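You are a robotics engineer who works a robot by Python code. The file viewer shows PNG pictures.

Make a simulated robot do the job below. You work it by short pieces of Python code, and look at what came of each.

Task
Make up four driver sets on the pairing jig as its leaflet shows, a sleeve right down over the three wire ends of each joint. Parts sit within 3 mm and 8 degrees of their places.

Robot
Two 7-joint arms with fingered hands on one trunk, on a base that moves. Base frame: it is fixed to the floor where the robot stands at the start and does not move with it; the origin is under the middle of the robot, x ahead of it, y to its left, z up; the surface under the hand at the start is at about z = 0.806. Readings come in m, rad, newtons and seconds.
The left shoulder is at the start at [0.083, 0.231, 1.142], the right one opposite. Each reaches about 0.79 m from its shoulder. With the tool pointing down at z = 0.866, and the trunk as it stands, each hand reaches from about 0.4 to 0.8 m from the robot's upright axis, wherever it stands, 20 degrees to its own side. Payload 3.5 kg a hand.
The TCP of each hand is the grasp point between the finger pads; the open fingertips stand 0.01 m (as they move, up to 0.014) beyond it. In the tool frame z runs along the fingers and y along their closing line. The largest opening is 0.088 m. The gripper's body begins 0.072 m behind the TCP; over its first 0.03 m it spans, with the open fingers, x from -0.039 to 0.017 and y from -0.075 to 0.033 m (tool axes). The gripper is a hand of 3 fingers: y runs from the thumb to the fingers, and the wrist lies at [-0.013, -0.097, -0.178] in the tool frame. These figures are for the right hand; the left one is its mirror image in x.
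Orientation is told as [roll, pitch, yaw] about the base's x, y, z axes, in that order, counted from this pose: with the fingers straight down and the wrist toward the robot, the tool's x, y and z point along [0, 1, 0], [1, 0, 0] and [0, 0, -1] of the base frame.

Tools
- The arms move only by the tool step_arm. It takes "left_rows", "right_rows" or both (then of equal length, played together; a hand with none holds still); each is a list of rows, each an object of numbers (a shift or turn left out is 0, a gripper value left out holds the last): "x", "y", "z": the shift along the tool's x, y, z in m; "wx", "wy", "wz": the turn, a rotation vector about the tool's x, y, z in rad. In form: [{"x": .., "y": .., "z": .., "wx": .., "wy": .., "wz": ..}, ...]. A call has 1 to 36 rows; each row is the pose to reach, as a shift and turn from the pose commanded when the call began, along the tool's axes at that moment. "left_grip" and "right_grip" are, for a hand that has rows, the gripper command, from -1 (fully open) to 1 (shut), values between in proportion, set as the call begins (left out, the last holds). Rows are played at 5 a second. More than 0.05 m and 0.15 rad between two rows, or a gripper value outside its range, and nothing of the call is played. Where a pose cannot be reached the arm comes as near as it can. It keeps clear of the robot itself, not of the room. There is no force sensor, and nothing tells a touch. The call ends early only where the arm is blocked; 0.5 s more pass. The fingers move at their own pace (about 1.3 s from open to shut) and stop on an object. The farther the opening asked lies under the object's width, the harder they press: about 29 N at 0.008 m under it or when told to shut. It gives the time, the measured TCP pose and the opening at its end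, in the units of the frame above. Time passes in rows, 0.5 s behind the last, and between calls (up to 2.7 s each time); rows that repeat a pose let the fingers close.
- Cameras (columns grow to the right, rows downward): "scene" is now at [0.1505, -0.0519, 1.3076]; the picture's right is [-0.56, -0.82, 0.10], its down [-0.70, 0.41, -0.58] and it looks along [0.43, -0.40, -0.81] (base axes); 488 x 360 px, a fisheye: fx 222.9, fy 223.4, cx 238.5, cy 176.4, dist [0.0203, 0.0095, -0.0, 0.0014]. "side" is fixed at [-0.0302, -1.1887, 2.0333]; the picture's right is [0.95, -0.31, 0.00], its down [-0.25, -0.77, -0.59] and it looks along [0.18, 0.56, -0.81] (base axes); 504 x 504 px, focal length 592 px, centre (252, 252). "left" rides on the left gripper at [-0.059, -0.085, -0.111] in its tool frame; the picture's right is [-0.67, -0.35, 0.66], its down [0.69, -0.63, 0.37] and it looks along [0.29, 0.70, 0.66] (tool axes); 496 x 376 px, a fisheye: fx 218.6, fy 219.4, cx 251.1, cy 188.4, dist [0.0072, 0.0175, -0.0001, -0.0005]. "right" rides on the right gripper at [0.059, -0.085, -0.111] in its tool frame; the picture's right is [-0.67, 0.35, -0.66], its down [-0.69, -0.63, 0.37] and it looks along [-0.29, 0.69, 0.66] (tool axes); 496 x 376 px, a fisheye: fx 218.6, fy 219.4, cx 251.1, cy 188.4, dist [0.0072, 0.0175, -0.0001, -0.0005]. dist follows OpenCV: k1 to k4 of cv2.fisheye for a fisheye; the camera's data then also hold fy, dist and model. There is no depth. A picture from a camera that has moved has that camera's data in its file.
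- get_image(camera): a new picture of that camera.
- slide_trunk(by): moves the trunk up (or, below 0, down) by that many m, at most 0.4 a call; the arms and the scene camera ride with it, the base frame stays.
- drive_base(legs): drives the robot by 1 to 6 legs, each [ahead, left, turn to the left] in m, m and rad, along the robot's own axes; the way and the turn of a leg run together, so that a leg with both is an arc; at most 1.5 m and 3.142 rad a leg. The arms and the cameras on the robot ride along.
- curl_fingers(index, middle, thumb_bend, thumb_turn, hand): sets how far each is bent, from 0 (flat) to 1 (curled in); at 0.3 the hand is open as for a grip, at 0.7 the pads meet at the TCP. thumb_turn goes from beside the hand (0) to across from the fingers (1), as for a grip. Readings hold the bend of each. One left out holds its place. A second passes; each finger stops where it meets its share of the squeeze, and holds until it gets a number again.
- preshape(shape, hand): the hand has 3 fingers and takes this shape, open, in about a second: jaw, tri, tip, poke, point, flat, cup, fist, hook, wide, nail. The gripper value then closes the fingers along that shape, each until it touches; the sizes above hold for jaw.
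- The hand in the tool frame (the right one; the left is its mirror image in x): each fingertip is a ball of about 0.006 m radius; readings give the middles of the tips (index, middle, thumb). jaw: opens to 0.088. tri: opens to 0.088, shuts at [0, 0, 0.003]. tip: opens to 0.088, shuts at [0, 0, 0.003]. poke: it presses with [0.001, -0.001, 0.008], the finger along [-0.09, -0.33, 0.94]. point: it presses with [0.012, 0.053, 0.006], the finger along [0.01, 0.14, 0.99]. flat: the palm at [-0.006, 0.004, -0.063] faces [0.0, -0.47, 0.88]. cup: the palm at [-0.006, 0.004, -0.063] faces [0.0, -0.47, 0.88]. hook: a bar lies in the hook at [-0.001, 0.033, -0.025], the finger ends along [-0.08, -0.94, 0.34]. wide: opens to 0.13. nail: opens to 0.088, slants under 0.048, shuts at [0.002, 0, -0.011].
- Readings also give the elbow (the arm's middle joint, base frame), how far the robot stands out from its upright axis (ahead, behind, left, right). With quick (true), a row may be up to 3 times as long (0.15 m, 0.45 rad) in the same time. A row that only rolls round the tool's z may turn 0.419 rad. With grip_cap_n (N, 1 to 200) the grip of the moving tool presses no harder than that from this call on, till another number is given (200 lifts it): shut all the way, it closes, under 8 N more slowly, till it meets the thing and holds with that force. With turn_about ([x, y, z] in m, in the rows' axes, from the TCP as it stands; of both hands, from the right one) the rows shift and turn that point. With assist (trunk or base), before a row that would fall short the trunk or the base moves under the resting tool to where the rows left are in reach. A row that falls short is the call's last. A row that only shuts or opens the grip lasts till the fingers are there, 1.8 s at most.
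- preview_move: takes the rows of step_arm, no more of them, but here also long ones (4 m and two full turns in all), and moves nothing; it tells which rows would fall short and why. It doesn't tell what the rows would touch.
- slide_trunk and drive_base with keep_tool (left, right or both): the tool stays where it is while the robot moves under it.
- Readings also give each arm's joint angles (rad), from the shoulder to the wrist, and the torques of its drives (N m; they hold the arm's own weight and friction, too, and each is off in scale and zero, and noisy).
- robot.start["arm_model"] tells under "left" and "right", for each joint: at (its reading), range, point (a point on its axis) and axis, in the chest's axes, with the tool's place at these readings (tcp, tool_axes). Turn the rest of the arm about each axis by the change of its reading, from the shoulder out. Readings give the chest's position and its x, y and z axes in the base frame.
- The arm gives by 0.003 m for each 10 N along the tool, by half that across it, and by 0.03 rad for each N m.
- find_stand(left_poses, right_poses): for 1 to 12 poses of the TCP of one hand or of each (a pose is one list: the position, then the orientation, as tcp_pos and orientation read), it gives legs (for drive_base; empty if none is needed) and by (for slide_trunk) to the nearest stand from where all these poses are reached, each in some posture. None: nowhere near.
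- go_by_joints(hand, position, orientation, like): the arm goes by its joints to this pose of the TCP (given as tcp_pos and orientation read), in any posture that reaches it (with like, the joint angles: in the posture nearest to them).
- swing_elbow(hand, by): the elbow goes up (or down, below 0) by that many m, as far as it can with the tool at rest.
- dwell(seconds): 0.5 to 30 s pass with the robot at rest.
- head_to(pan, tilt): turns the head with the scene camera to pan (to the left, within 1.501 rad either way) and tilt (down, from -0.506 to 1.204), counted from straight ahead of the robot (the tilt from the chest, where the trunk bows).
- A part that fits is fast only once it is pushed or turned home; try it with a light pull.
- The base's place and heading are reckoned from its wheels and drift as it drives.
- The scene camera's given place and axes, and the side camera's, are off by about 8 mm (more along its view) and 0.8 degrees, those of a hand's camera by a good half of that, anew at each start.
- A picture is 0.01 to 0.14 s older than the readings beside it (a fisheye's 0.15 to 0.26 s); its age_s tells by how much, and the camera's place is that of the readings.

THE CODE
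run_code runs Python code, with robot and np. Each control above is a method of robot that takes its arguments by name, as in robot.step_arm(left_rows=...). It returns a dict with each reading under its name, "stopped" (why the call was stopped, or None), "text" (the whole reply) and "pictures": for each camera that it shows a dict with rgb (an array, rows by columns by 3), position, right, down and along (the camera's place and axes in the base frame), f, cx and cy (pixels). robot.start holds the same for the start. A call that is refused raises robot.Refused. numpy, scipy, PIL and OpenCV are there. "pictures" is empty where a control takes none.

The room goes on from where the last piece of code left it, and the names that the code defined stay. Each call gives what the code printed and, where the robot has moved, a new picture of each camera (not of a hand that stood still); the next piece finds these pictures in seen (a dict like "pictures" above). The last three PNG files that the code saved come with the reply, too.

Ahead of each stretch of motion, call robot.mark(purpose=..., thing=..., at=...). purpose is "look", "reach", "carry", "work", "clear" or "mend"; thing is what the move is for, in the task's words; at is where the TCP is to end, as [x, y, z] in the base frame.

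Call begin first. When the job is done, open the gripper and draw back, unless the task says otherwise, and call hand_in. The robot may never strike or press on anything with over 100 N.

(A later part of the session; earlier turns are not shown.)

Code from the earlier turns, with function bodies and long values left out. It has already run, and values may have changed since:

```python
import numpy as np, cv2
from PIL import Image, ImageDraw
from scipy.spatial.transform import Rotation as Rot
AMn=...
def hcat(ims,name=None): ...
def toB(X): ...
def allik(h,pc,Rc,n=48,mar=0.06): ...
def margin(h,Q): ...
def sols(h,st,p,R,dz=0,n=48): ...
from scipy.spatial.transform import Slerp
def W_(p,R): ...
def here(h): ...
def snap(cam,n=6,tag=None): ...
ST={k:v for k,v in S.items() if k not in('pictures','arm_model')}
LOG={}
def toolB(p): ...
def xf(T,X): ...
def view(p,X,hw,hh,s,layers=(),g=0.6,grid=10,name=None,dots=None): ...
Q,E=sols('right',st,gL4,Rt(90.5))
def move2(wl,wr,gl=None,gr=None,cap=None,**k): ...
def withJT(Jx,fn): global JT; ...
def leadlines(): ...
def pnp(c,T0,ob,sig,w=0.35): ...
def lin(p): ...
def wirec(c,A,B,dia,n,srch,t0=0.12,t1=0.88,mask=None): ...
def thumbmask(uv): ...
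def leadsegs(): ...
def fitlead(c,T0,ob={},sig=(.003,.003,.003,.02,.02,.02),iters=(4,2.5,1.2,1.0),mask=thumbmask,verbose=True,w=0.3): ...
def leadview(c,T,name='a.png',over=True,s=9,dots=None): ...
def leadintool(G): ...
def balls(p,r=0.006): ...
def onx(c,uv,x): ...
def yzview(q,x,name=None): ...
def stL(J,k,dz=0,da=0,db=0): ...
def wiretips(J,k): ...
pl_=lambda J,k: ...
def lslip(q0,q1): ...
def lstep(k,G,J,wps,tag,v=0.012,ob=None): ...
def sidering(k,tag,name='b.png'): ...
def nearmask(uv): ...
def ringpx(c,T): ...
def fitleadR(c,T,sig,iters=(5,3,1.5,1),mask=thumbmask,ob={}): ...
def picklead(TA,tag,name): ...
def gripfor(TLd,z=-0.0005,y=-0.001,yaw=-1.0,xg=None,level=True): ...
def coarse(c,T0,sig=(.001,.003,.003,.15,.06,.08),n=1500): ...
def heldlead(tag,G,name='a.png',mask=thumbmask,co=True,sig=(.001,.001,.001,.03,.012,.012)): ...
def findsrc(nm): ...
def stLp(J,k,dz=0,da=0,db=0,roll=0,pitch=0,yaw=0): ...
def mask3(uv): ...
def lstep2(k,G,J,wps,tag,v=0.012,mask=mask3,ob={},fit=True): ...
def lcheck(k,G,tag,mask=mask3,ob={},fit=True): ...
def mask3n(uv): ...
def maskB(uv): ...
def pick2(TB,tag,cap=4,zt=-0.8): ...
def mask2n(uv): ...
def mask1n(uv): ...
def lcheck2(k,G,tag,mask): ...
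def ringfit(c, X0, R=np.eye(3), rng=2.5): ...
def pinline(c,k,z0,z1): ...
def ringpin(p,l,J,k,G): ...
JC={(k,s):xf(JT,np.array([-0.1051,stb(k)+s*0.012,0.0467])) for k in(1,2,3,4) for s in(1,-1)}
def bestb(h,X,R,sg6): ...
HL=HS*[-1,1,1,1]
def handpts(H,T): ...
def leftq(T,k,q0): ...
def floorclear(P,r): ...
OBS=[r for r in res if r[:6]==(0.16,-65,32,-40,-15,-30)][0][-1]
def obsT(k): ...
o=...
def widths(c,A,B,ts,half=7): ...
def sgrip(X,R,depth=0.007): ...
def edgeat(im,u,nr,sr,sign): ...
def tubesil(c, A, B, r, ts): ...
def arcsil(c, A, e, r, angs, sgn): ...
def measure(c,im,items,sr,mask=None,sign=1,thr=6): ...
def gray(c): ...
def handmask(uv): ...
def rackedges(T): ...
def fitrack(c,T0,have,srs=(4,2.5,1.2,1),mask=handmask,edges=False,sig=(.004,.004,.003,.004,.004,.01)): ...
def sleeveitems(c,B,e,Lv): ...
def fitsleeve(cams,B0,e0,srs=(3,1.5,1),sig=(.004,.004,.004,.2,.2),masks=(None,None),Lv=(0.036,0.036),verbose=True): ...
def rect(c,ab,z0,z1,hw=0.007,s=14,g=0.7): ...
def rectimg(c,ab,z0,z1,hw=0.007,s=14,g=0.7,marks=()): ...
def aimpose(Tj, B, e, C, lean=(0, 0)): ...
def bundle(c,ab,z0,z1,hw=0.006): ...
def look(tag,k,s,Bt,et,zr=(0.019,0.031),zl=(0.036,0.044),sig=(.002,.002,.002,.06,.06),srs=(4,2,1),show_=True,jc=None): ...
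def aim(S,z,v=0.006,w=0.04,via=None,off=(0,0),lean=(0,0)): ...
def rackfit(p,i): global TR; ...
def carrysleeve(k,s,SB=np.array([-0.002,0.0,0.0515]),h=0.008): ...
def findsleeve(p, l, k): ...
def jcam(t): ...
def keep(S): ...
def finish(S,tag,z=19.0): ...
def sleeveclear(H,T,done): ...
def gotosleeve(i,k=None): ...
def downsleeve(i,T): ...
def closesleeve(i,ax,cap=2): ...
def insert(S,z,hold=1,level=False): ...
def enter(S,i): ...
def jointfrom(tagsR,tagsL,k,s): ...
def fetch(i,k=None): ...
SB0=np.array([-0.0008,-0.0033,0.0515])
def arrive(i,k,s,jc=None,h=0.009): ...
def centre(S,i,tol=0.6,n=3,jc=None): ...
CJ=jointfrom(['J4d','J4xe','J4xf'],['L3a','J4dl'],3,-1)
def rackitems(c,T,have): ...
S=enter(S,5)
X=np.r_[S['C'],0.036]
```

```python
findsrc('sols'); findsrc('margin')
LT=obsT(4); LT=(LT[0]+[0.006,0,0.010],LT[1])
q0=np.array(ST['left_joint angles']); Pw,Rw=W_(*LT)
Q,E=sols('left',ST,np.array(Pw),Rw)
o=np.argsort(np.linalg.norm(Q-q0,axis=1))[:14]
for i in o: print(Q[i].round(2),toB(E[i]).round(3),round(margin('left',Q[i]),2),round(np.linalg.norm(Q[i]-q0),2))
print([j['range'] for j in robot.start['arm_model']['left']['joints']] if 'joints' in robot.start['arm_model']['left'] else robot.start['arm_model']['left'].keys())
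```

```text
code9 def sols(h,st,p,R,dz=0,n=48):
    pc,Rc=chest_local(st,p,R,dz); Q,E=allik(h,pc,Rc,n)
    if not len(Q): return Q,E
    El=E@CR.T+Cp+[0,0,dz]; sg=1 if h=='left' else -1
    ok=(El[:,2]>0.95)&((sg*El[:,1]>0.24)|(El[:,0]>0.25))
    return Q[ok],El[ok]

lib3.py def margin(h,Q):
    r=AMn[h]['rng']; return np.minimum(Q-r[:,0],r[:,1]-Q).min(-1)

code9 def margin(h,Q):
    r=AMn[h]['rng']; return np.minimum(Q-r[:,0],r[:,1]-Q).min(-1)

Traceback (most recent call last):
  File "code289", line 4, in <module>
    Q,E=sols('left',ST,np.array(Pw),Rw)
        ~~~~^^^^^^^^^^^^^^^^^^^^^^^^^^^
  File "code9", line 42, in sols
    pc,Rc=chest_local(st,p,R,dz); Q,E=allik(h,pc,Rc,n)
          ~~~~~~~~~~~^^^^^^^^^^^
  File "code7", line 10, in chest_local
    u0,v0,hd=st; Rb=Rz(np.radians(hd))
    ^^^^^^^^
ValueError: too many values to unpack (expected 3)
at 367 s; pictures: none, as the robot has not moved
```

```python
findsrc('allik')
Cp0=np.array(ST['chest position']); CA=np.array(ST['chest axes']); print(Cp0,CA, ST['robot x, y, heading'])
CRm=CA.T if CA.shape==(3,3) else None
def lsols(h,T,n=72):
    Pw,Rw=W_(*T); Q,E=allik(h,CRm.T@(np.array(Pw)-Cp0),CRm.T@Rw,n); return Q,(np.array([toB(e) for e in E@CRm.T+Cp0]) if len(Q) else E)
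for T in (here('left'),LT):
    Q,E=lsols('left',T); o=np.argsort(np.linalg.norm(Q-q0,axis=1))[:10]; print()
    for i in o: print(Q[i].round(2),E[i].round(3),round(margin('left',Q[i]),2),round(np.linalg.norm(Q[i]-q0),2))
print(AMn['left']['rng'])
```

```text
lib3.py def allik(h,pc,Rc,n=48,mar=0.06):
    m=AMn[h]; W=pc+Rc@m['R'].T@(m['pt'][5]-m['tcp'])
    g=np.linspace(m['rng'][2,0]+mar,m['rng'][2,1]-mar,n)
    Q=np.array([[a,b,c,1.4] for a,b in[(0.3,0.3),(1.8,0.3),(0.5,1.5),(2.2,1.5)] for c in g])
    for it in range(25):
        w,R,pts,axs=fk4(h,Q); J=np.cross(axs,w[:,None]-pts)[:,[0,1,3]].transpose(0,2,1)
        d=np.linalg.solve(J.transpose(0,2,1)@J+1e-5*np.eye(3),np.einsum('nji,nj->ni',J,W-w)[...,None])[...,0]
        d*=np.minimum(1,0.5/np.maximum(np.abs(d).max(1),1e-9))[:,None]; Q[:,[0,1,3]]+=d
        Q[:,3]=np.clip(Q[:,3],0.25,2.7)
    Q[:,0]=wrap(Q[:,0]-0.9)+0.9; Q[:,1]=wrap(Q[:,1]-1.1)+1.1
    w,R,pts,axs=fk4(h,Q); ok=(np.linalg.norm(w-W,axis=1)<5e-4)&(Q>m['rng'][:4,0]+mar-1e-9).all(1)&(Q<m['rng'][:4,1]-mar+1e-9).all(1)
    if not ok.any(): return np.zeros((0,7)),np.zeros((0,3))
    Q=Q[ok];R=R[ok];E=pts[ok,3]; _,iu=np.unique(Q.round(2),axis=0,return_index=True); Q=Q[iu];R=R[iu];E=E[iu]
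    M=R.transpose(0,2,1)@(Rc@m['R'].T); a5,a6,a7=m['ax'][4:]
    q=M@a7; c=a5@a6; al=(c*(a6@a7)-q@a5)/(c*c-1); be=(c*(q@a5)-a6@a7)/(c*c-1); cr=np.cross(a5,a6)
    g2=(1-al**2-be**2-2*al*be*c)/(cr@cr); out=[];eo=[]
    for sg in(1,-1):
        z=np.outer(al,a5)+np.outer(be,a6)+sg*np.outer(np.sqrt(np.maximum(g2,0)),cr)
        t6=sub1(a6,np.tile(a7,(len(z),1)),z); t5=sub1(a5,z,q)
        N=(rodv(a5,t5)@rodv(a6,t6)).transpose(0,2,1)@M; t7=sub1(a7,np.tile(a5,(len(z),1)),N@a5)
        Wq=wrap(np.stack([t5,t6,t7],1)+m['at'][4:]); k=(g2>0)&(np.abs(Wq)<m['rng'][4:,1]-mar).all(1)
        out.append(np.hstack([Q,Wq])[k]); eo.append(E[k])
    return np.vstack(out),np.vstack(eo)

code9 def allik(h,pc,Rc,n=48,mar=0.06):
    m=AMn[h]; W=pc+Rc@m['R'].T@(m['pt'][5]-m['tcp'])
    g=np.linspace(m['rng'][2,0]+mar,m['rng'][2,1]-mar,n)
    Q=np.array([[a,b,c,1.4] for a,b in[(0.3,0.3),(1.8,0.3),(0.5,1.5),(2.2,1.5)] for c in g])
    for it in range(25):
        w,R,pts,axs=fk4(h,Q); J=np.cross(axs,w[:,None]-pts)[:,[0,1,3]].transpose(0,2,1)
        d=np.linalg.solve(J.transpose(0,2,1)@J+1e-5*np.eye(3),np.einsum('nji,nj->ni',J,W-w)[...,None])[...,0]
        d*=np.minimum(1,0.5/np.maximum(np.abs(d).max(1),1e-9))[:,None]; Q[:,[0,1,3]]+=d
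        Q[:,3]=np.clip(Q[:,3],0.25,2.7)
    Q[:,0]=wrap(Q[:,0]-0.9)+0.9; Q[:,1]=wrap(Q[:,1]-1.1)+1.1
    w,R,pts,axs=fk4(h,Q); ok=(np.linalg.norm(w-W,axis=1)<5e-4)&(Q>m['rng'][:4,0]+mar-1e-9).all(1)&(Q<m['rng'][:4,1]-mar+1e-9).all(1)
    if not ok.any(): return np.zeros((0,7)),np.zeros((0,3))
    Q=Q[ok];R=R[ok];E=pts[ok,3]; _,iu=np.unique(Q.round(2),axis=0,return_index=True); Q=Q[iu];R=R[iu];E=E[iu]
    M=R.transpose(0,2,1)@(Rc@m['R'].T); a5,a6,a7=m['ax'][4:]
    q=M@a7; c=a5@a6; al=(c*(a6@a7)-q@a5)/(c*c-1); be=(c*(q@a5)-a6@a7)/(c*c-1); cr=np.cross(a5,a6)
    g2=(1-al**2-be**2-2*al*be*c)/(cr@cr); out=[];eo=[]
    for sg in(1,-1):
        z=np.outer(al,a5)+np.outer(be,a6)+sg*np.outer(np.sqrt(np.maximum(g2,0)),cr)
        t6=sub1(a6,np.tile(a7,(len(z),1)),z); t5=sub1(a5,z,q)
        N=(rodv(a5,t5)@rodv(a6,t6)).transpose(0,2,1)@M; t7=sub1(a7,np.tile(a5,(len(z),1)),N@a5)
        Wq=wrap(np.stack([t5,t6,t7],1)+m['at'][4:]); k=(g2>0)&(np.abs(Wq)<m['rng'][4:,1]-mar).all(1)
        out.append(np.hstack([Q,Wq])[k]); eo.append(E[k])
    return np.vstack(out),np.vstack(eo)

[-0.1336 -0.228   1.1195] [[ 8.720e-01 -4.563e-01 -1.770e-01]
 [ 4.636e-01  8.860e-01 -2.000e-04]
 [ 1.569e-01 -8.190e-02  9.842e-01]] [-0.1582, -0.215, -0.48]

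[ 0.51  0.73 -0.53  2.17  0.78 -0.9   0.84] [0.166 0.142 0.9  ] 0.34 0.06
[ 0.47  0.65 -0.46  2.17  0.83 -0.96  0.74] [0.155 0.127 0.883] 0.34 0.11
[ 0.56  0.8  -0.6   2.18  0.73 -0.85  0.93] [0.177 0.155 0.918] 0.34 0.23
[ 0.42  0.56 -0.39  2.17  0.88 -1.03  0.65] [0.144 0.107 0.866] 0.35 0.28
[ 0.61  0.86 -0.67  2.18  0.67 -0.81  1.03] [0.187 0.164 0.935] 0.34 0.39
[ 0.39  0.46 -0.32  2.17  0.92 -1.11  0.56] [0.132 0.084 0.85 ] 0.35 0.46
[ 0.66  0.92 -0.74  2.18  0.61 -0.77  1.13] [0.196 0.172 0.951] 0.33 0.54
[ 0.36  0.35 -0.25  2.16  0.96 -1.2   0.47] [0.12  0.057 0.836] 0.35 0.65
[ 0.71  0.96 -0.81  2.18  0.54 -0.74  1.22] [0.204 0.177 0.967] 0.33 0.7
[ 0.34  0.23 -0.18  2.16  0.99 -1.29  0.38] [0.109 0.026 0.826] 0.35 0.84

[ 0.6   0.36 -0.6   2.03  0.61 -1.11  0.86] [0.187 0.034 0.861] 0.48 0.49
[ 0.66  0.43 -0.67  2.04  0.59 -1.07  0.97] [0.203 0.051 0.875] 0.48 0.5
[ 0.55  0.27 -0.53  2.03  0.64 -1.15  0.75] [0.17  0.015 0.848] 0.48 0.55
[ 0.71  0.5  -0.74  2.04  0.56 -1.04  1.08] [0.217 0.065 0.891] 0.47 0.56
[ 0.5   0.17 -0.46  2.03  0.66 -1.19  0.64] [ 0.153 -0.009  0.837] 0.49 0.66
[ 0.77  0.56 -0.81  2.04  0.52 -1.01  1.18] [0.231 0.075 0.908] 0.47 0.66
[ 0.83  0.62 -0.88  2.05  0.49 -0.99  1.28] [0.243 0.084 0.924] 0.47 0.78
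[ 0.46  0.07 -0.39  2.03  0.68 -1.24  0.52] [ 0.135 -0.035  0.83 ] 0.47 0.8
[ 0.89  0.66 -0.95  2.05  0.46 -0.97  1.38] [0.255 0.09  0.941] 0.47 0.91
[ 0.42 -0.05 -0.32  2.02  0.69 -1.29  0.4 ] [ 0.118 -0.064  0.827] 0.36 0.97
[[-1.15192  2.96706]
 [-0.40143  2.56563]
 [-2.56563  2.56563]
 [ 0.03491  2.51327]
 [-2.86234  2.86234]
 [-2.86234  2.86234]
 [-3.00197  3.00197]]
at 367 s; pictures: none, as the robot has not moved
```

```python
def track(h,T0,T1,q,n=6):
    sl=Slerp([0,1],Rot.from_matrix([T0[1],T1[1]]))
    for t in np.linspace(0,1,n+1)[1:]:
        Q,E=lsols(h,(T0[0]*(1-t)+T1[0]*t,sl(t).as_matrix()),n=300); i=np.linalg.norm(Q-q,axis=1).argmin(); q=Q[i]; e=E[i]
    return q,e
T2=obsT(2); T2=(T2[0]+[0.006,0,0.010],T2[1])
print('check',track('left',T2,here('left'),np.array([0.34,1.05,-0.37,2.18,1.06,-0.61,0.58])),q0,toB(ST['left_elbow']).round(3))
OB=np.array([[u,v,z] for u,z in((0.24,0.806),(0.245,0.835),(0.27,0.845),(0.3,0.845)) for v in np.arange(-0.42,-0.045,0.01)]+[[0.24,v,0.806] for v in np.arange(-0.04,0.2,0.01)]+[[JC[ks][0],JC[ks][1],0.884] for ks in JC])
def segd(A,B,P):
    t=np.clip((P-A)@(B-A)/((B-A)@(B-A)),0,1); return np.linalg.norm(P-A-t[:,None]*(B-A),axis=1)
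Xj=np.r_[(JC[(4,1)]+JC[(4,-1)])[:2]/2,0.858]
for dv,dz,rx in ((0,0,0),(0.02,0.005,0),(0,0,-8),(0,0,8),(0.01,0.01,-8),(0.01,0.01,0),(0,0.015,0)):
    R=Rot.from_euler('x',rx,degrees=True).as_matrix(); T=(Xj+R@(LT[0]-Xj)+[0,dv,dz],R@LT[1]); q,e=track('left',here('left'),T,q0,n=3)
    w=xf(T,np.array([0.013,-0.097,-0.178])); print(dv,dz,rx,'tcp',T[0].round(3),'elb',e.round(3),'forearm axis to things %.3f'%segd(e,w,OB).min(),'hand %.3f'%sleeveclear(HL,T,[(kk,s_) for kk in (1,2,3) for s_ in(1,-1)]),'cam',xf(T,np.array([-0.059,-0.085,-0.111])).round(3))
```

```text
check (array([ 0.47645003,  0.67192932, -0.47766191,  2.17074763,  0.82106149,
       -0.94782194,  0.76715859]), array([0.15817056, 0.13106613, 0.8875914 ])) [ 0.489  0.707 -0.501  2.182  0.803 -0.925  0.803] [0.158 0.137 0.893]
0 0 0 tcp [ 0.433 -0.326  0.884] elb [0.19  0.037 0.863] forearm axis to things 0.069 hand 0.028 cam [ 0.307 -0.276  0.951]
0.02 0.005 0 tcp [ 0.433 -0.306  0.889] elb [0.193 0.063 0.873] forearm axis to things 0.081 hand 0.030 cam [ 0.307 -0.256  0.956]
0 0 -8 tcp [ 0.433 -0.323  0.874] elb [0.17  0.052 0.856] forearm axis to things 0.062 hand 0.014 cam [ 0.307 -0.264  0.934]
0 0 8 tcp [ 0.433 -0.331  0.894] elb [0.22  0.029 0.882] forearm axis to things 0.076 hand 0.033 cam [ 0.307 -0.29   0.967]
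0.01 0.01 -8 tcp [ 0.433 -0.313  0.884] elb [0.17  0.057 0.857] forearm axis to things 0.067 hand 0.023 cam [ 0.307 -0.254  0.944]
0.01 0.01 0 tcp [ 0.433 -0.316  0.894] elb [0.197 0.051 0.871] forearm axis to things 0.078 hand 0.031 cam [ 0.307 -0.266  0.961]
0 0.015 0 tcp [ 0.433 -0.326  0.899] elb [0.2   0.039 0.87 ] forearm axis to things 0.074 hand 0.034 cam [ 0.307 -0.276  0.966]
at 367 s; pictures: none, as the robot has not moved
```

```python
def obsT(k): return (OBS[0]+np.r_[(JC[(k,1)]+JC[(k,-1)])[:2]/2,0]+(np.array([0,0.015,0.008]) if k==4 else 0),OBS[1])
p=fetch(6,4)
```

```text
clear 0.056 0.028
left bench [ 0.433  -0.3139  0.8906] rpy [-17.1 -29.  -31.7] open 0.0288 q [0.62, 0.44, -0.61, 2.08, 0.65, -1.1, 0.91] elb [0.19 0.06 0.87]
right bench [ 0.2975 -0.7026  0.8758] rpy [ 0.5 -0.2 67.1] open 0.0168 q [0.0, 1.84, -0.25, 1.81, -0.93, 1.05, 1.4] elb [ 0.01 -0.8   1.18]
rack n 73 rms px 0.22 d [-1.26  0.81 -0.77  0.09 -0.13  0.19] sd [0.16 0.11 0.25]
sleeve in tool: foot [-3.03  1.04 52.56] top [-2.65  1.06 14.66]
right bench [ 0.2987 -0.7048  0.8559] rpy [-0.2 -0.1 67. ] open 0.0168 q [0.04, 1.77, -0.3, 1.8, -1.01, 1.03, 1.42] elb [ 0.01 -0.8   1.16]
rack n 63 rms px 0.24 d [-0.67 -1.47  0.29  0.02 -0.06 -0.01] sd [0.18 0.11 0.27]
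sleeve in tool: foot [-1.92  0.76 31.55] top [-2.05  0.79 -6.35]
off [-0.12 -0.71 -0.  ] top z -6.3
right bench [ 0.2987 -0.7051  0.8558] rpy [-0.2 -0.1 67. ] open 0.0004 q [0.04, 1.77, -0.3, 1.8, -1.01, 1.03, 1.42] elb [ 0.01 -0.8   1.16]
[[5.4, 7.3, 2.3], [-10.5, 7.8, 4.0], [-0.2, -4.4, 1.3]]
at 373 s; pictures: scene, right, left, side, a.png
```

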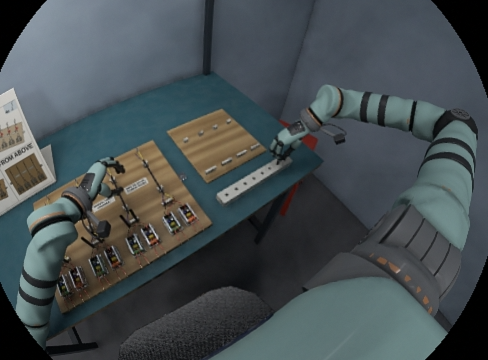

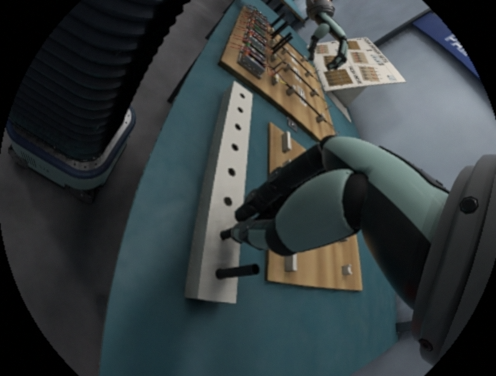

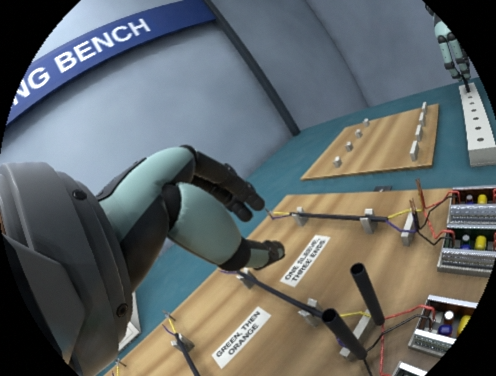

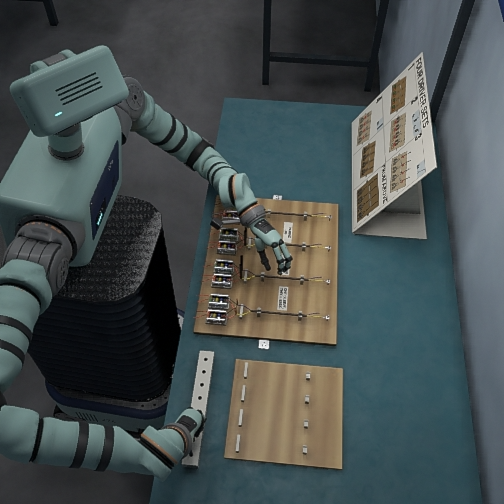

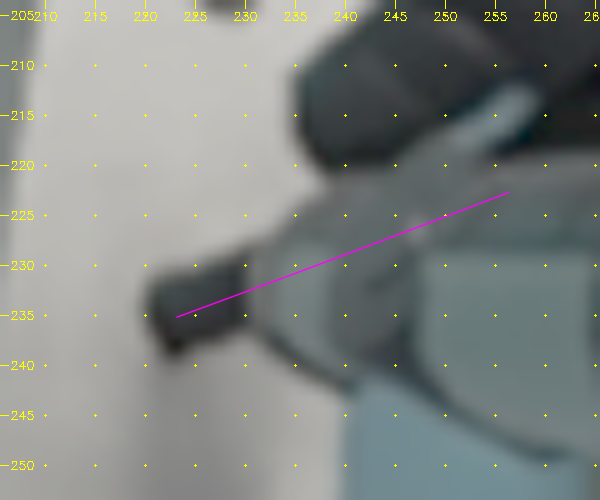

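```python
print(SB0); RJ=toolB(LOG['J5d'])[1]; SB0=np.array([-0.0028,0.0012,0.0495])
snap('left',16,'L4a'); S=arrive(6,4,1)
```

```text
[-0.0008 -0.0033  0.0515]
right bench [ 0.3527 -0.3856  0.9159] rpy [ 1.  -2.4 90.5] open 0.0003 q [1.07, 1.03, -0.79, 2.04, -1.8, 1.38, 2.19] elb [ 0.2  -0.72  1.05]
sleeve n [29, 39] rms px 0.14 B [-106.36 -141.06   54.32] lean deg [3.62 3.42] sd [0.05 0.07 0.08 0.15 0.27]
in tool [-0.25 -2.   48.83] [-0.044  0.1   -0.994] tips [[5.4, 7.3, 2.3], [-10.5, 7.8, 4.0], [-0.2, -4.4, 1.3]]
bundle R -0.4 (np.float64(3.0), np.float64(33.2)) L bare 0.12 (np.float64(3.05), np.float64(35.3)) L ins -0.07 (np.float64(3.85), np.float64(51.0)) centre [-0.27  0.34]
MOUTH-JOINT [-0.49 -3.17] z 54.32 lean [3.62 3.42]
at 377 s; pictures: scene, right, side, a.png
```

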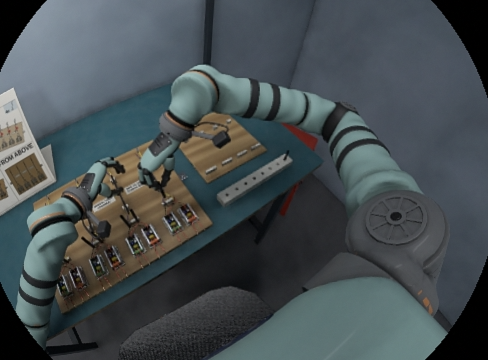

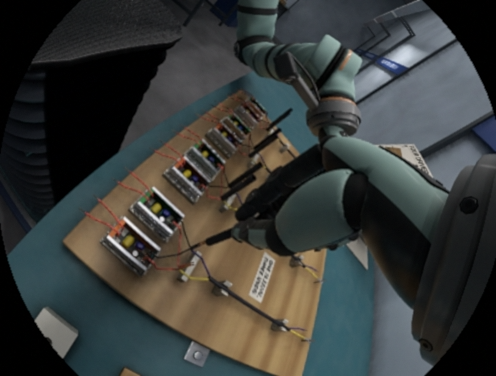

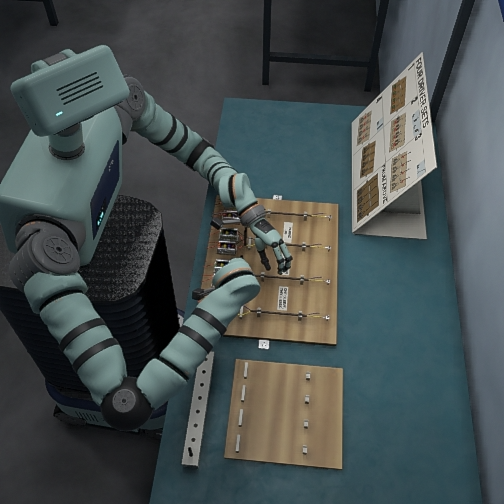

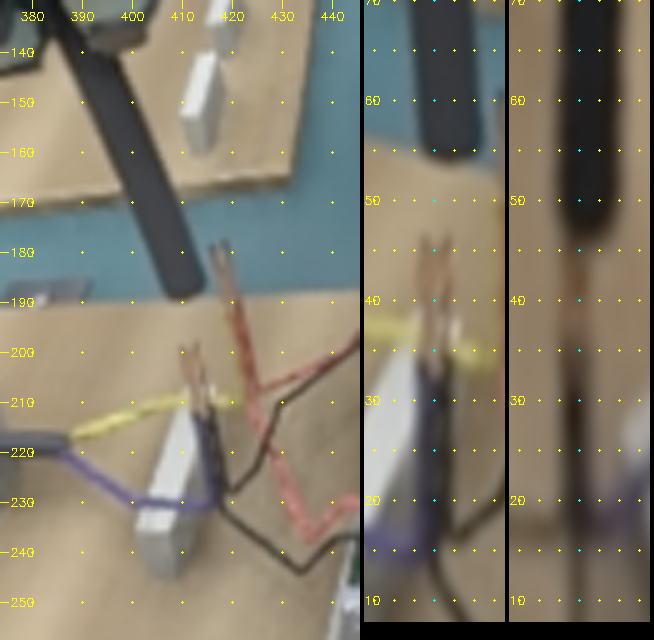

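```python
S=centre(S,6,tol=0.8)
```

```text
right bench [ 0.348  -0.3856  0.9104] rpy [-2.7 -5.7 90.8] open 0.0003 q [0.98, 1.05, -0.75, 2.09, -1.81, 1.28, 2.18] elb [ 0.19 -0.73  1.03]
sleeve n [29, 38] rms px 0.14 B [-106.87 -138.57   48.48] lean deg [-0.35  0.19] sd [0.05 0.07 0.09 0.15 0.27]
in tool [-0.33 -2.06 48.83] [-0.041  0.103 -0.994] tips [[5.4, 7.3, 2.3], [-10.5, 7.8, 4.0], [-0.2, -4.4, 1.3]]
bundle R -0.45 (np.float64(3.2), np.float64(33.3)) L bare 0.12 (np.float64(3.25), np.float64(39.1)) L ins -0.03 (np.float64(3.85), np.float64(50.3)) centre [-0.29  0.38]
MOUTH-JOINT [-0.99 -0.74] z 48.48 lean [-0.35  0.19]
right bench [ 0.3501 -0.3839  0.9094] rpy [-2.7 -5.7 90.8] open 0.0003 q [0.99, 1.05, -0.75, 2.08, -1.81, 1.29, 2.18] elb [ 0.19 -0.73  1.03]
sleeve n [29, 39] rms px 0.14 B [-105.57 -137.77   48.61] lean deg [-0.27  0.62] sd [0.05 0.07 0.08 0.15 0.27]
in tool [-0.42 -2.05 48.69] [-0.042  0.11  -0.993] tips [[5.4, 7.3, 2.3], [-10.5, 7.8, 4.0], [-0.2, -4.4, 1.3]]
bundle R -0.5 (np.float64(3.1), np.float64(36.4)) L bare 0.15 (np.float64(3.4), np.float64(34.5)) L ins -0.07 (np.float64(3.75), np.float64(47.2)) centre [-0.33  0.42]
MOUTH-JOINT [0.36 0.04] z 48.61 lean [-0.27  0.62]
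at 379 s; pictures: scene, right, side, a.png
```

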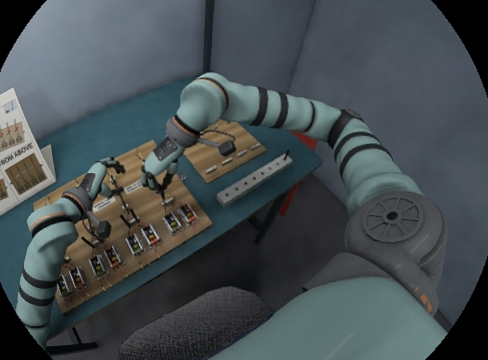

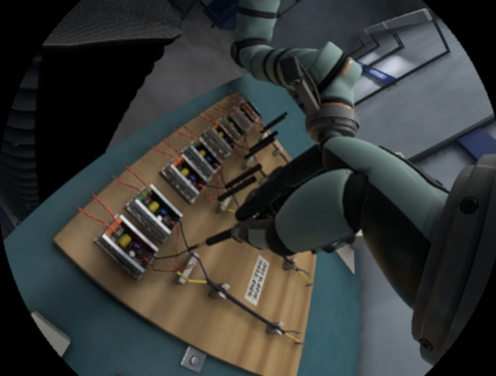

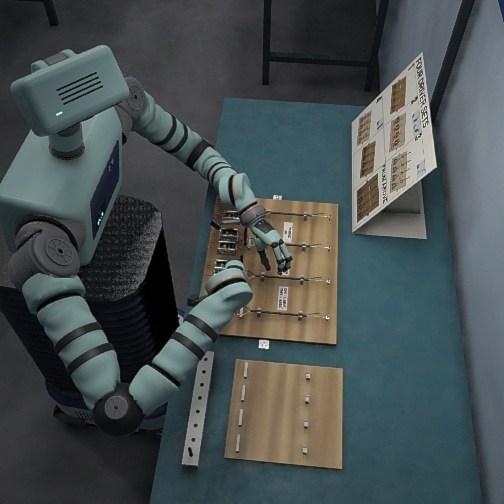

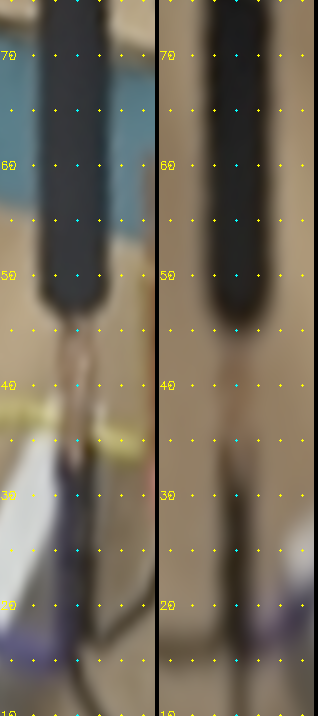

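```python
S=enter(S,6)
X=np.r_[S['C'],0.036]
Image.fromarray(hcat([view(S['cl'],X,24,30,11,g=0.6),view(S['cr'],X,24,30,11,g=0.6)])).save('b.png')
```

```text
right bench [ 0.3507 -0.3839  0.9022] rpy [-2.8 -5.7 90.9] open 0.0003 q [0.98, 1.04, -0.76, 2.08, -1.82, 1.27, 2.17] elb [ 0.19 -0.73  1.03]
sleeve n [29, 39] rms px 0.14 B [-105.65 -138.06   41.78] lean deg [-0.44  0.2 ] sd [0.05 0.07 0.08 0.16 0.29]
in tool [-0.48 -1.98 48.71] [-0.039  0.103 -0.994] tips [[5.4, 7.3, 2.3], [-10.5, 7.8, 4.0], [-0.2, -4.4, 1.3]]
bundle R -0.47 (np.float64(3.15), np.float64(33.2)) L bare 0.0 (np.float64(3.4), np.float64(62.7)) L ins -0.1 (np.float64(3.8), np.float64(48.0)) centre [-0.22  0.54]
MOUTH-JOINT [ 0.28 -0.25] z 41.78 lean [-0.44  0.2 ]
slip in hand [-0.06  0.07  0.02]
at 380 s; pictures: scene, right, side, a.png, b.png
```

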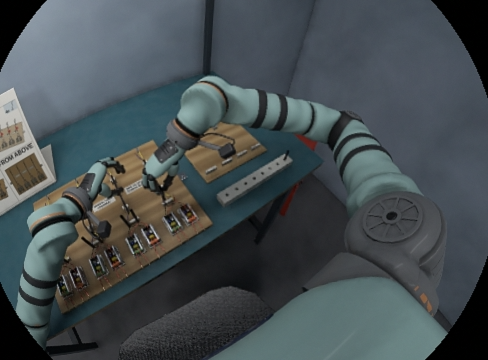

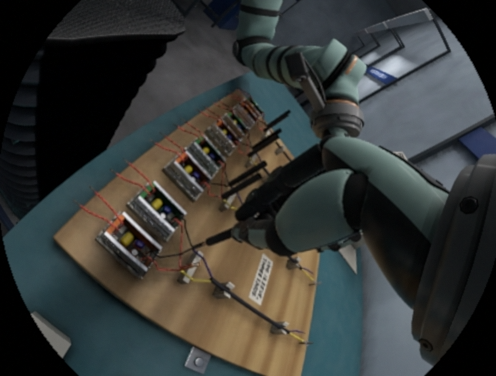

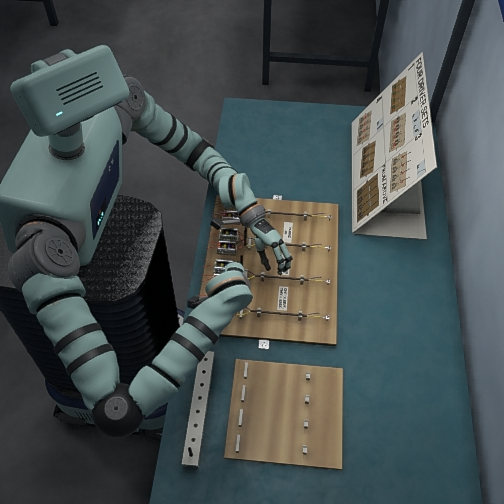

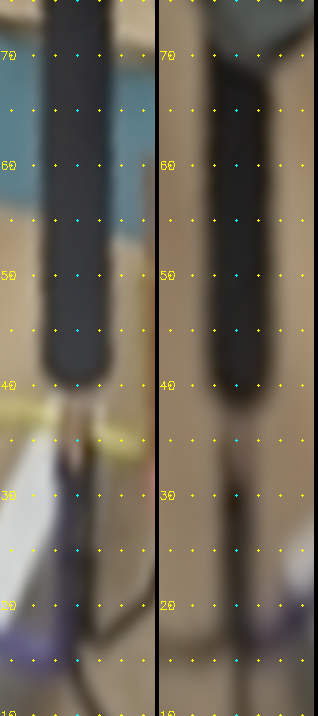

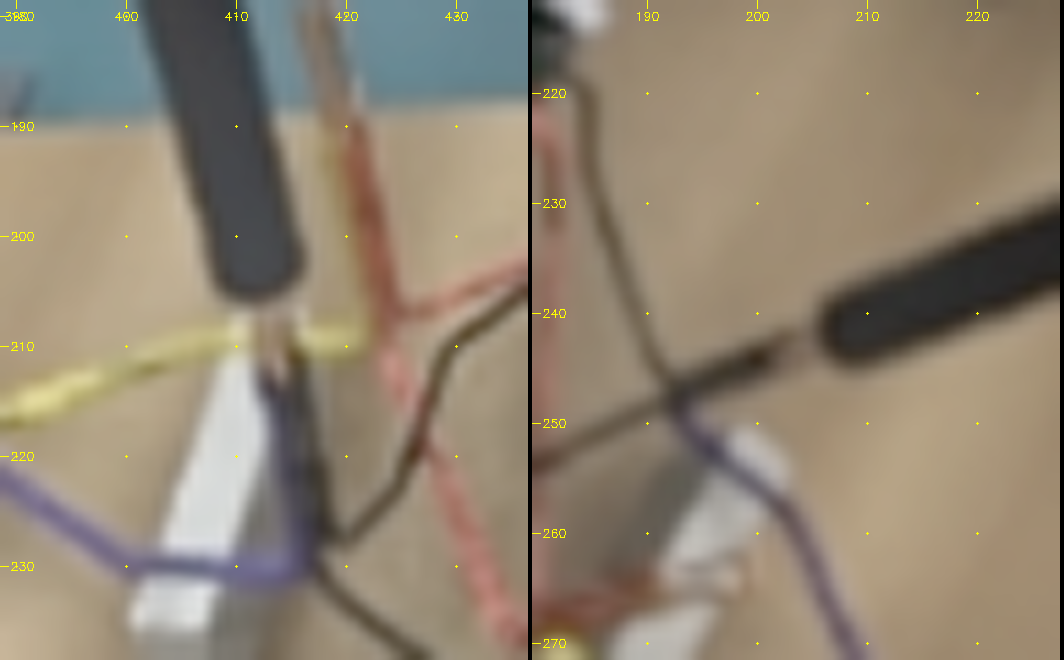

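```python
finish(S,'J6x',19.0)
```

```text
right bench [ 0.3512 -0.3841  0.8807] rpy [-2.7 -5.7 90.9] open 0.0003 q [0.94, 1.02, -0.79, 2.06, -1.84, 1.24, 2.15] elb [ 0.18 -0.73  1.02]
sleeve n [27, 38] rms px 0.15 B [-105.84 -138.05   18.52] lean deg [-0.37  1.49] sd [0.06 0.08 0.1  0.16 0.29]
in tool [-0.44 -2.44 48.18] [-0.041  0.127 -0.991] tips [[5.4, 7.3, 2.3], [-10.5, 7.8, 4.0], [-0.2, -4.4, 1.3]]
bundle R -0.52 (np.float64(4.55), np.float64(18.4)) L bare -2.6 (np.float64(2.3), np.float64(14.0)) L ins -2.6 (np.float64(2.3), np.float64(17.3)) centre [1.5  3.27]
MOUTH-JOINT [ 0.09 -0.25] z 18.52 lean [-0.37  1.49]
right bench [ 0.3513 -0.384   0.8807] rpy [-2.7 -5.7 90.9] open 0.0127 q [0.94, 1.02, -0.79, 2.06, -1.84, 1.24, 2.15] elb [ 0.18 -0.73  1.02]
[[0.0048, 0.0116, 0.0027], [-0.0089, 0.0123, 0.0031], [0.0, -0.0116, 0.0018]]
at 384 s; pictures: scene, right, side, a.png
```

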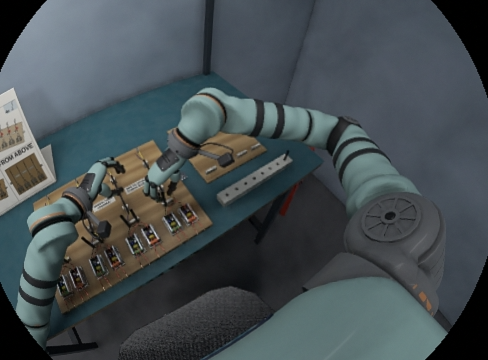

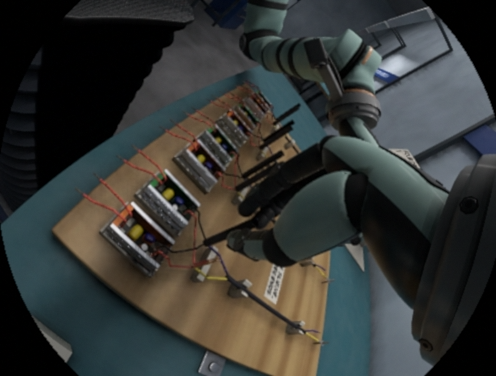

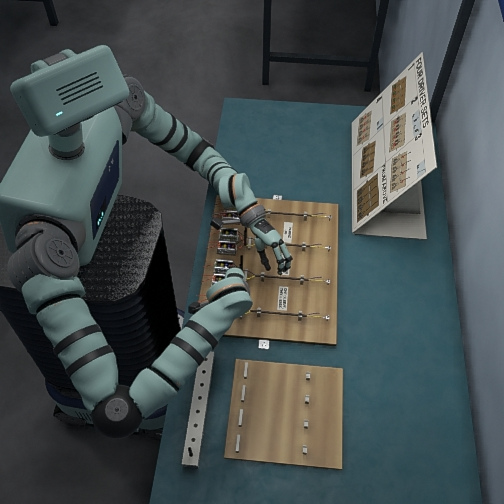

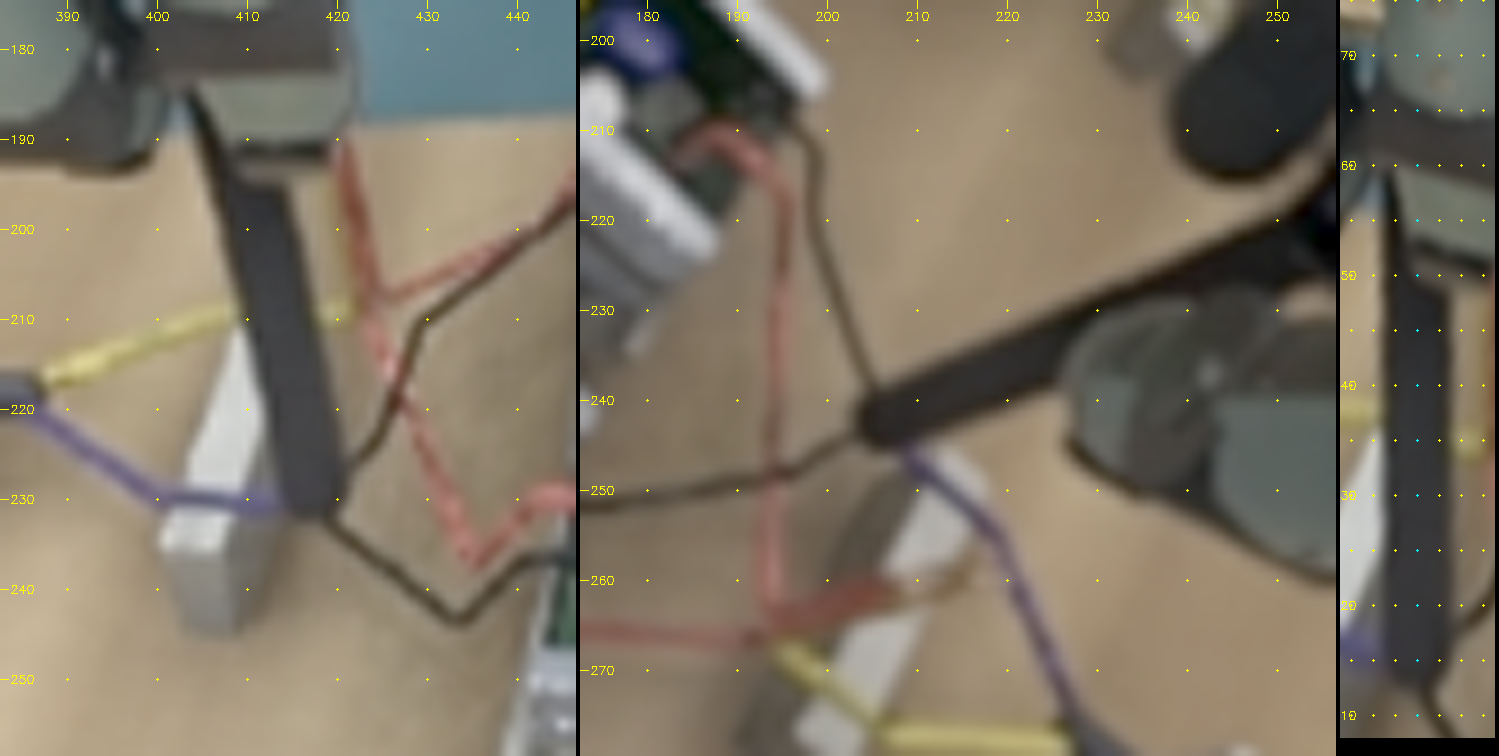

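```python
CJ=jointfrom(['J6d','J6xe','J6xf'],['L4a','J6dl'],4,-1)
p=fetch(7)
```

```text
J6d [[-0.58, 3.25, 30.0], [-0.32, 3.35, 14.3]] [ 0.758 -0.652]
J6xe [[-0.73, 3.05, 36.0], [-0.4, 3.2, 13.1]] [ 0.756 -0.654]
J6xf [[-0.73, 2.95, 31.0], [-0.52, 3.15, 8.4]] [ 0.756 -0.655]
L4a [[0.12, 2.85, 22.2], [0.6, 2.7, 40.3]] [-0.949 -0.316]
J6dl [[-0.12, 3.05, 28.6], [0.12, 3.35, 28.2]] [-0.949 -0.315]
centre [-0.39  0.59]
right bench [ 0.3    -0.735   0.8772] rpy [-0.1 -0.1 67.2] open 0.0179 q [-0.02, 1.81, -0.22, 1.7, -0.96, 1.15, 1.29] elb [ 0.01 -0.8   1.17]
rack n 51 rms px 0.25 d [-0.05  0.15 -0.07  0.26  0.    0.08] sd [0.29 0.24 0.47]
sleeve in tool: foot [-0.83  2.32 53.29] top [-1.    2.21 15.39]
right bench [ 0.2982 -0.7332  0.8558] rpy [-0.   0.1 66.8] open 0.0179 q [0.02, 1.74, -0.26, 1.7, -1.02, 1.13, 1.32] elb [ 0.01 -0.8   1.15]
rack n 42 rms px 0.28 d [-0.19 -0.43 -1.83  0.02  0.1   0.18] sd [0.38 0.31 0.61]
sleeve in tool: foot [-3.39  0.89 33.63] top [-3.48  0.87 -4.27]
off [-1.56 -0.62 -0.  ] top z -4.3
right bench [ 0.2995 -0.7343  0.8564] rpy [-0.1  0.  66.7] open 0.0002 q [0.04, 1.74, -0.27, 1.69, -1.03, 1.14, 1.32] elb [ 0.01 -0.81  1.15]
[[5.0, 5.8, 3.5], [-9.0, 6.0, 3.2], [-0.6, -8.4, 2.6]]
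at 389 s; pictures: scene, right, side, b.png, a.png
```

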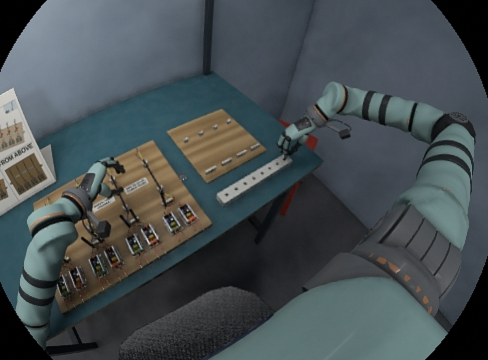

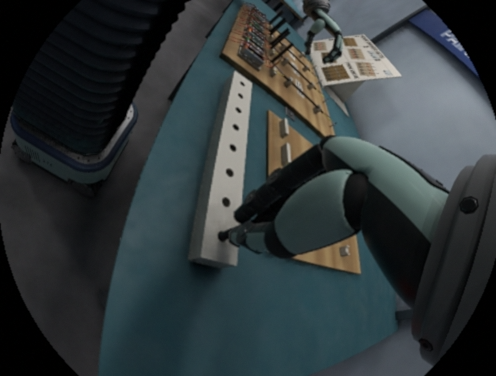

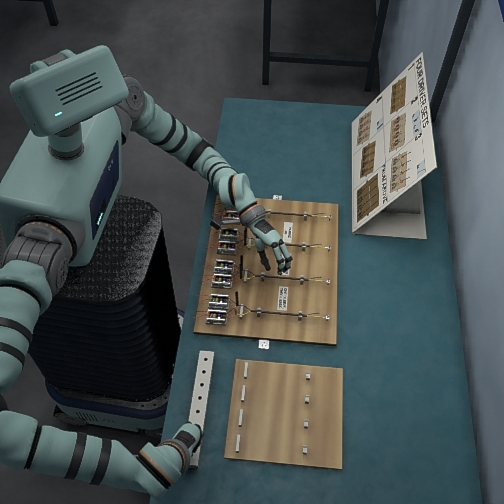

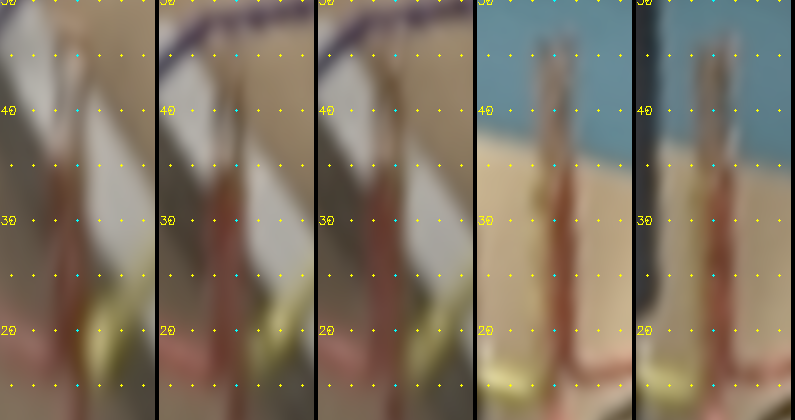

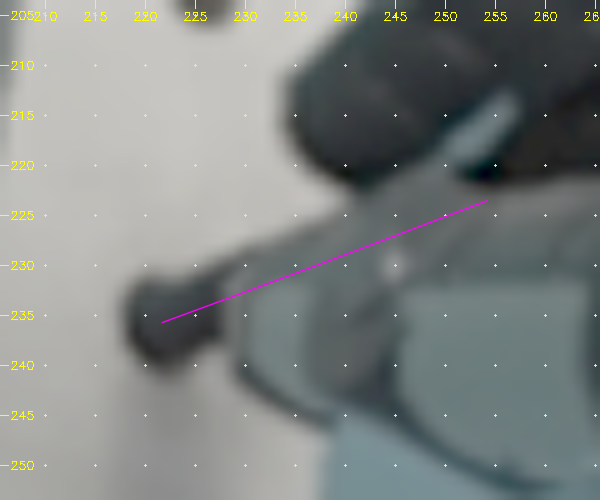

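```python
CJ=CJ+np.array([0.0001,0]); SB0=np.array([-0.0018,-0.0008,0.051]); RJ=Slerp([0,1],Rot.from_matrix([toolB(LOG['J5d'])[1],toolB(LOG['J6d'])[1]]))(0.3).as_matrix()
S=arrive(7,4,-1,CJ)
```

```text
right bench [ 0.3527 -0.408   0.9178] rpy [ 0.3 -3.3 90.6] open 0.0022 q [1.01, 1.09, -0.74, 2.04, -1.75, 1.37, 2.12] elb [ 0.19 -0.74  1.05]
sleeve n [30, 39] rms px 0.16 B [-105.54 -162.41   54.45] lean deg [-0.42 -0.58] sd [0.05 0.08 0.08 0.15 0.3 ]
in tool [-1.8  -1.4  49.61] [ 0.013  0.046 -0.999] tips [[4.8, 6.4, 3.0], [-9.4, 7.1, 3.2], [-0.6, -6.1, 2.4]]
bundle R 0.47 (np.float64(4.55), np.float64(15.7)) L bare -0.15 (np.float64(3.1), np.float64(19.5)) L ins -0.07 (np.float64(3.65), np.float64(31.5)) centre [ 0.3  -0.42]
MOUTH-JOINT [ 0.34 -0.78] z 54.45 lean [-0.42 -0.58]
at 393 s; pictures: scene, right, side, a.png
```

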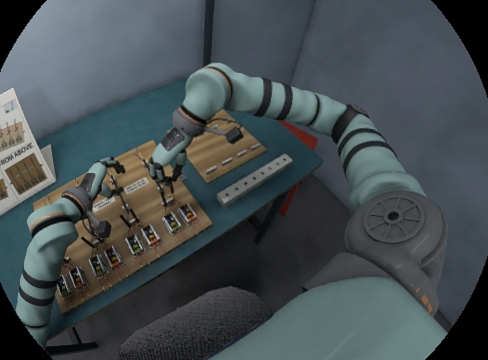

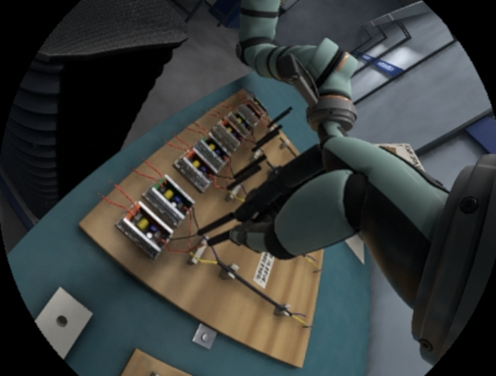

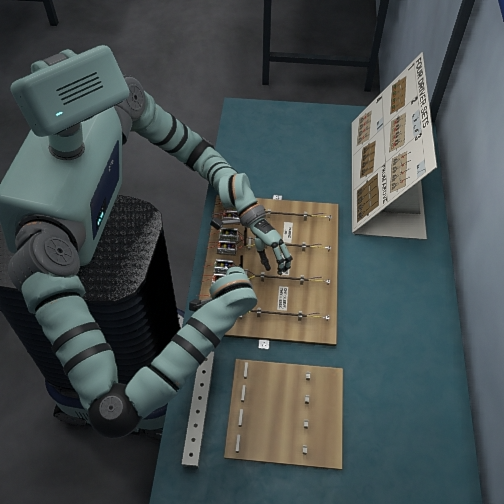

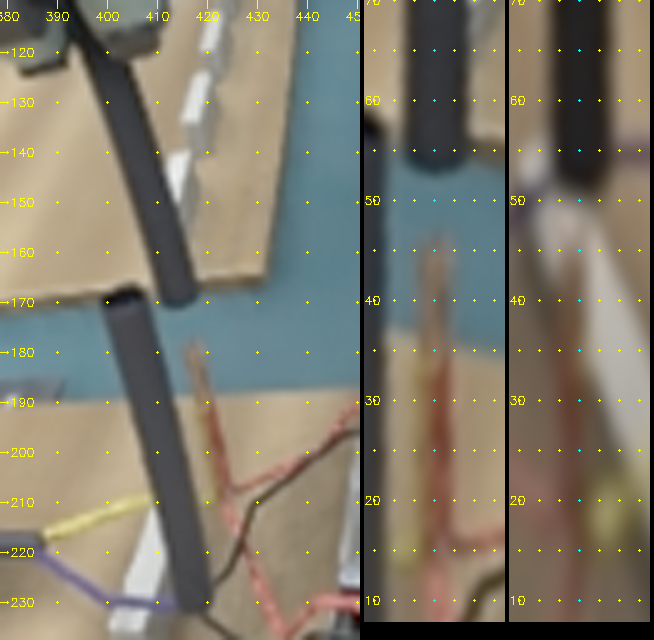

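```python
S=centre(S,7,tol=0.75,jc=CJ)
```

```text
right bench [ 0.3516 -0.4065  0.9125] rpy [ 0.3 -3.3 90.5] open 0.0022 q [1.0, 1.09, -0.75, 2.04, -1.76, 1.36, 2.12] elb [ 0.19 -0.74  1.04]
sleeve n [30, 39] rms px 0.13 B [-105.28 -162.33   50.32] lean deg [-0.29 -0.15] sd [0.05 0.07 0.08 0.14 0.28]
in tool [-1.85 -1.41 49.45] [ 0.01   0.054 -0.998] tips [[4.8, 6.4, 3.0], [-9.4, 7.1, 3.2], [-0.6, -6.1, 2.4]]
bundle R 0.38 (np.float64(4.55), np.float64(16.3)) L bare -0.07 (np.float64(3.15), np.float64(23.5)) L ins 0.0 (np.float64(3.5), np.float64(30.8)) centre [ 0.21 -0.38]
MOUTH-JOINT [ 0.61 -0.69] z 50.32 lean [-0.29 -0.15]
right bench [ 0.351  -0.407   0.9105] rpy [ 0.3 -3.4 90.6] open 0.0022 q [1.0, 1.08, -0.75, 2.04, -1.77, 1.36, 2.13] elb [ 0.19 -0.74  1.04]
sleeve n [30, 39] rms px 0.14 B [-105.46 -161.71   47.53] lean deg [-0.2  -0.28] sd [0.05 0.07 0.08 0.15 0.28]
in tool [-1.79 -1.48 49.51] [ 0.009  0.053 -0.999] tips [[4.8, 6.4, 3.0], [-9.4, 7.1, 3.2], [-0.6, -6.1, 2.4]]
bundle R 0.58 (np.float64(4.55), np.float64(15.9)) L bare -0.02 (np.float64(3.15), np.float64(22.0)) L ins 0.0 (np.float64(3.5), np.float64(28.6)) centre [ 0.25 -0.68]
MOUTH-JOINT [ 0.43 -0.07] z 47.53 lean [-0.2  -0.28]
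at 395 s; pictures: scene, right, side, a.png
```

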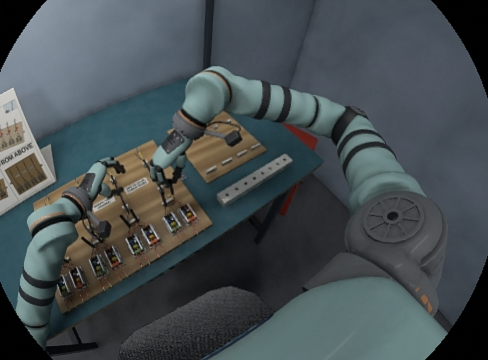

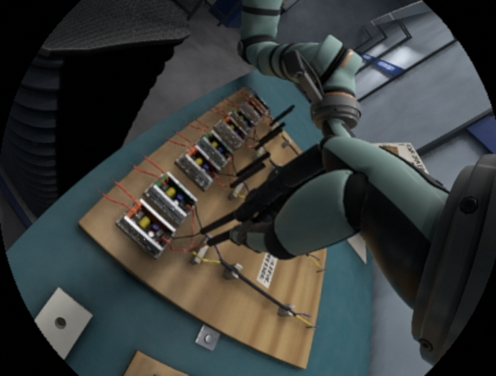

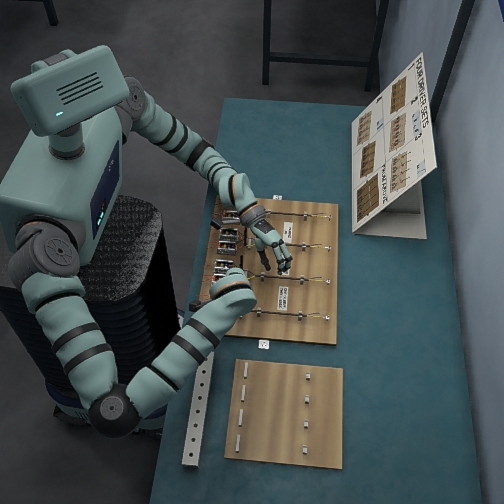

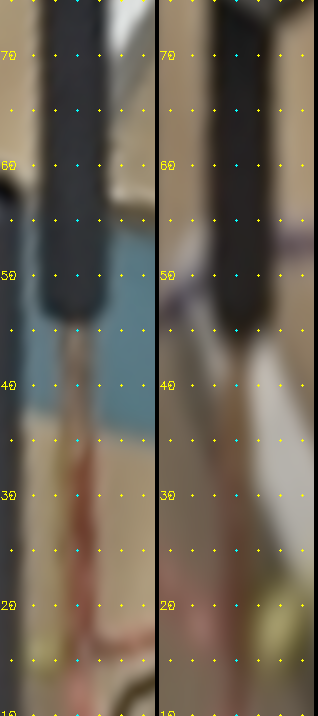

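```python
S=enter(S,7)
X=np.r_[S['C'],0.036]
Image.fromarray(hcat([view(S['cl'],X,24,30,11,g=0.6),view(S['cr'],X,24,30,11,g=0.6)])).save('b.png')
```

```text
right bench [ 0.3517 -0.4075  0.9038] rpy [ 0.3 -3.3 90.6] open 0.0022 q [0.99, 1.08, -0.76, 2.04, -1.77, 1.35, 2.12] elb [ 0.18 -0.73  1.04]
sleeve n [29, 39] rms px 0.14 B [-105.95 -161.94   41.66] lean deg [-0.4  -0.36] sd [0.05 0.07 0.08 0.15 0.28]
in tool [-1.93 -1.36 49.4 ] [ 0.013  0.051 -0.999] tips [[4.8, 6.4, 3.0], [-9.4, 7.1, 3.2], [-0.6, -6.1, 2.4]]
bundle R 0.52 (np.float64(4.55), np.float64(14.0)) L bare -0.1 (np.float64(3.3), np.float64(25.4)) L ins -0.05 (np.float64(3.6), np.float64(32.7)) centre [ 0.28 -0.54]
MOUTH-JOINT [-0.07 -0.31] z 41.66 lean [-0.4  -0.36]
slip in hand [-0.14  0.12 -0.11]
at 396 s; pictures: scene, right, side, a.png, b.png
```

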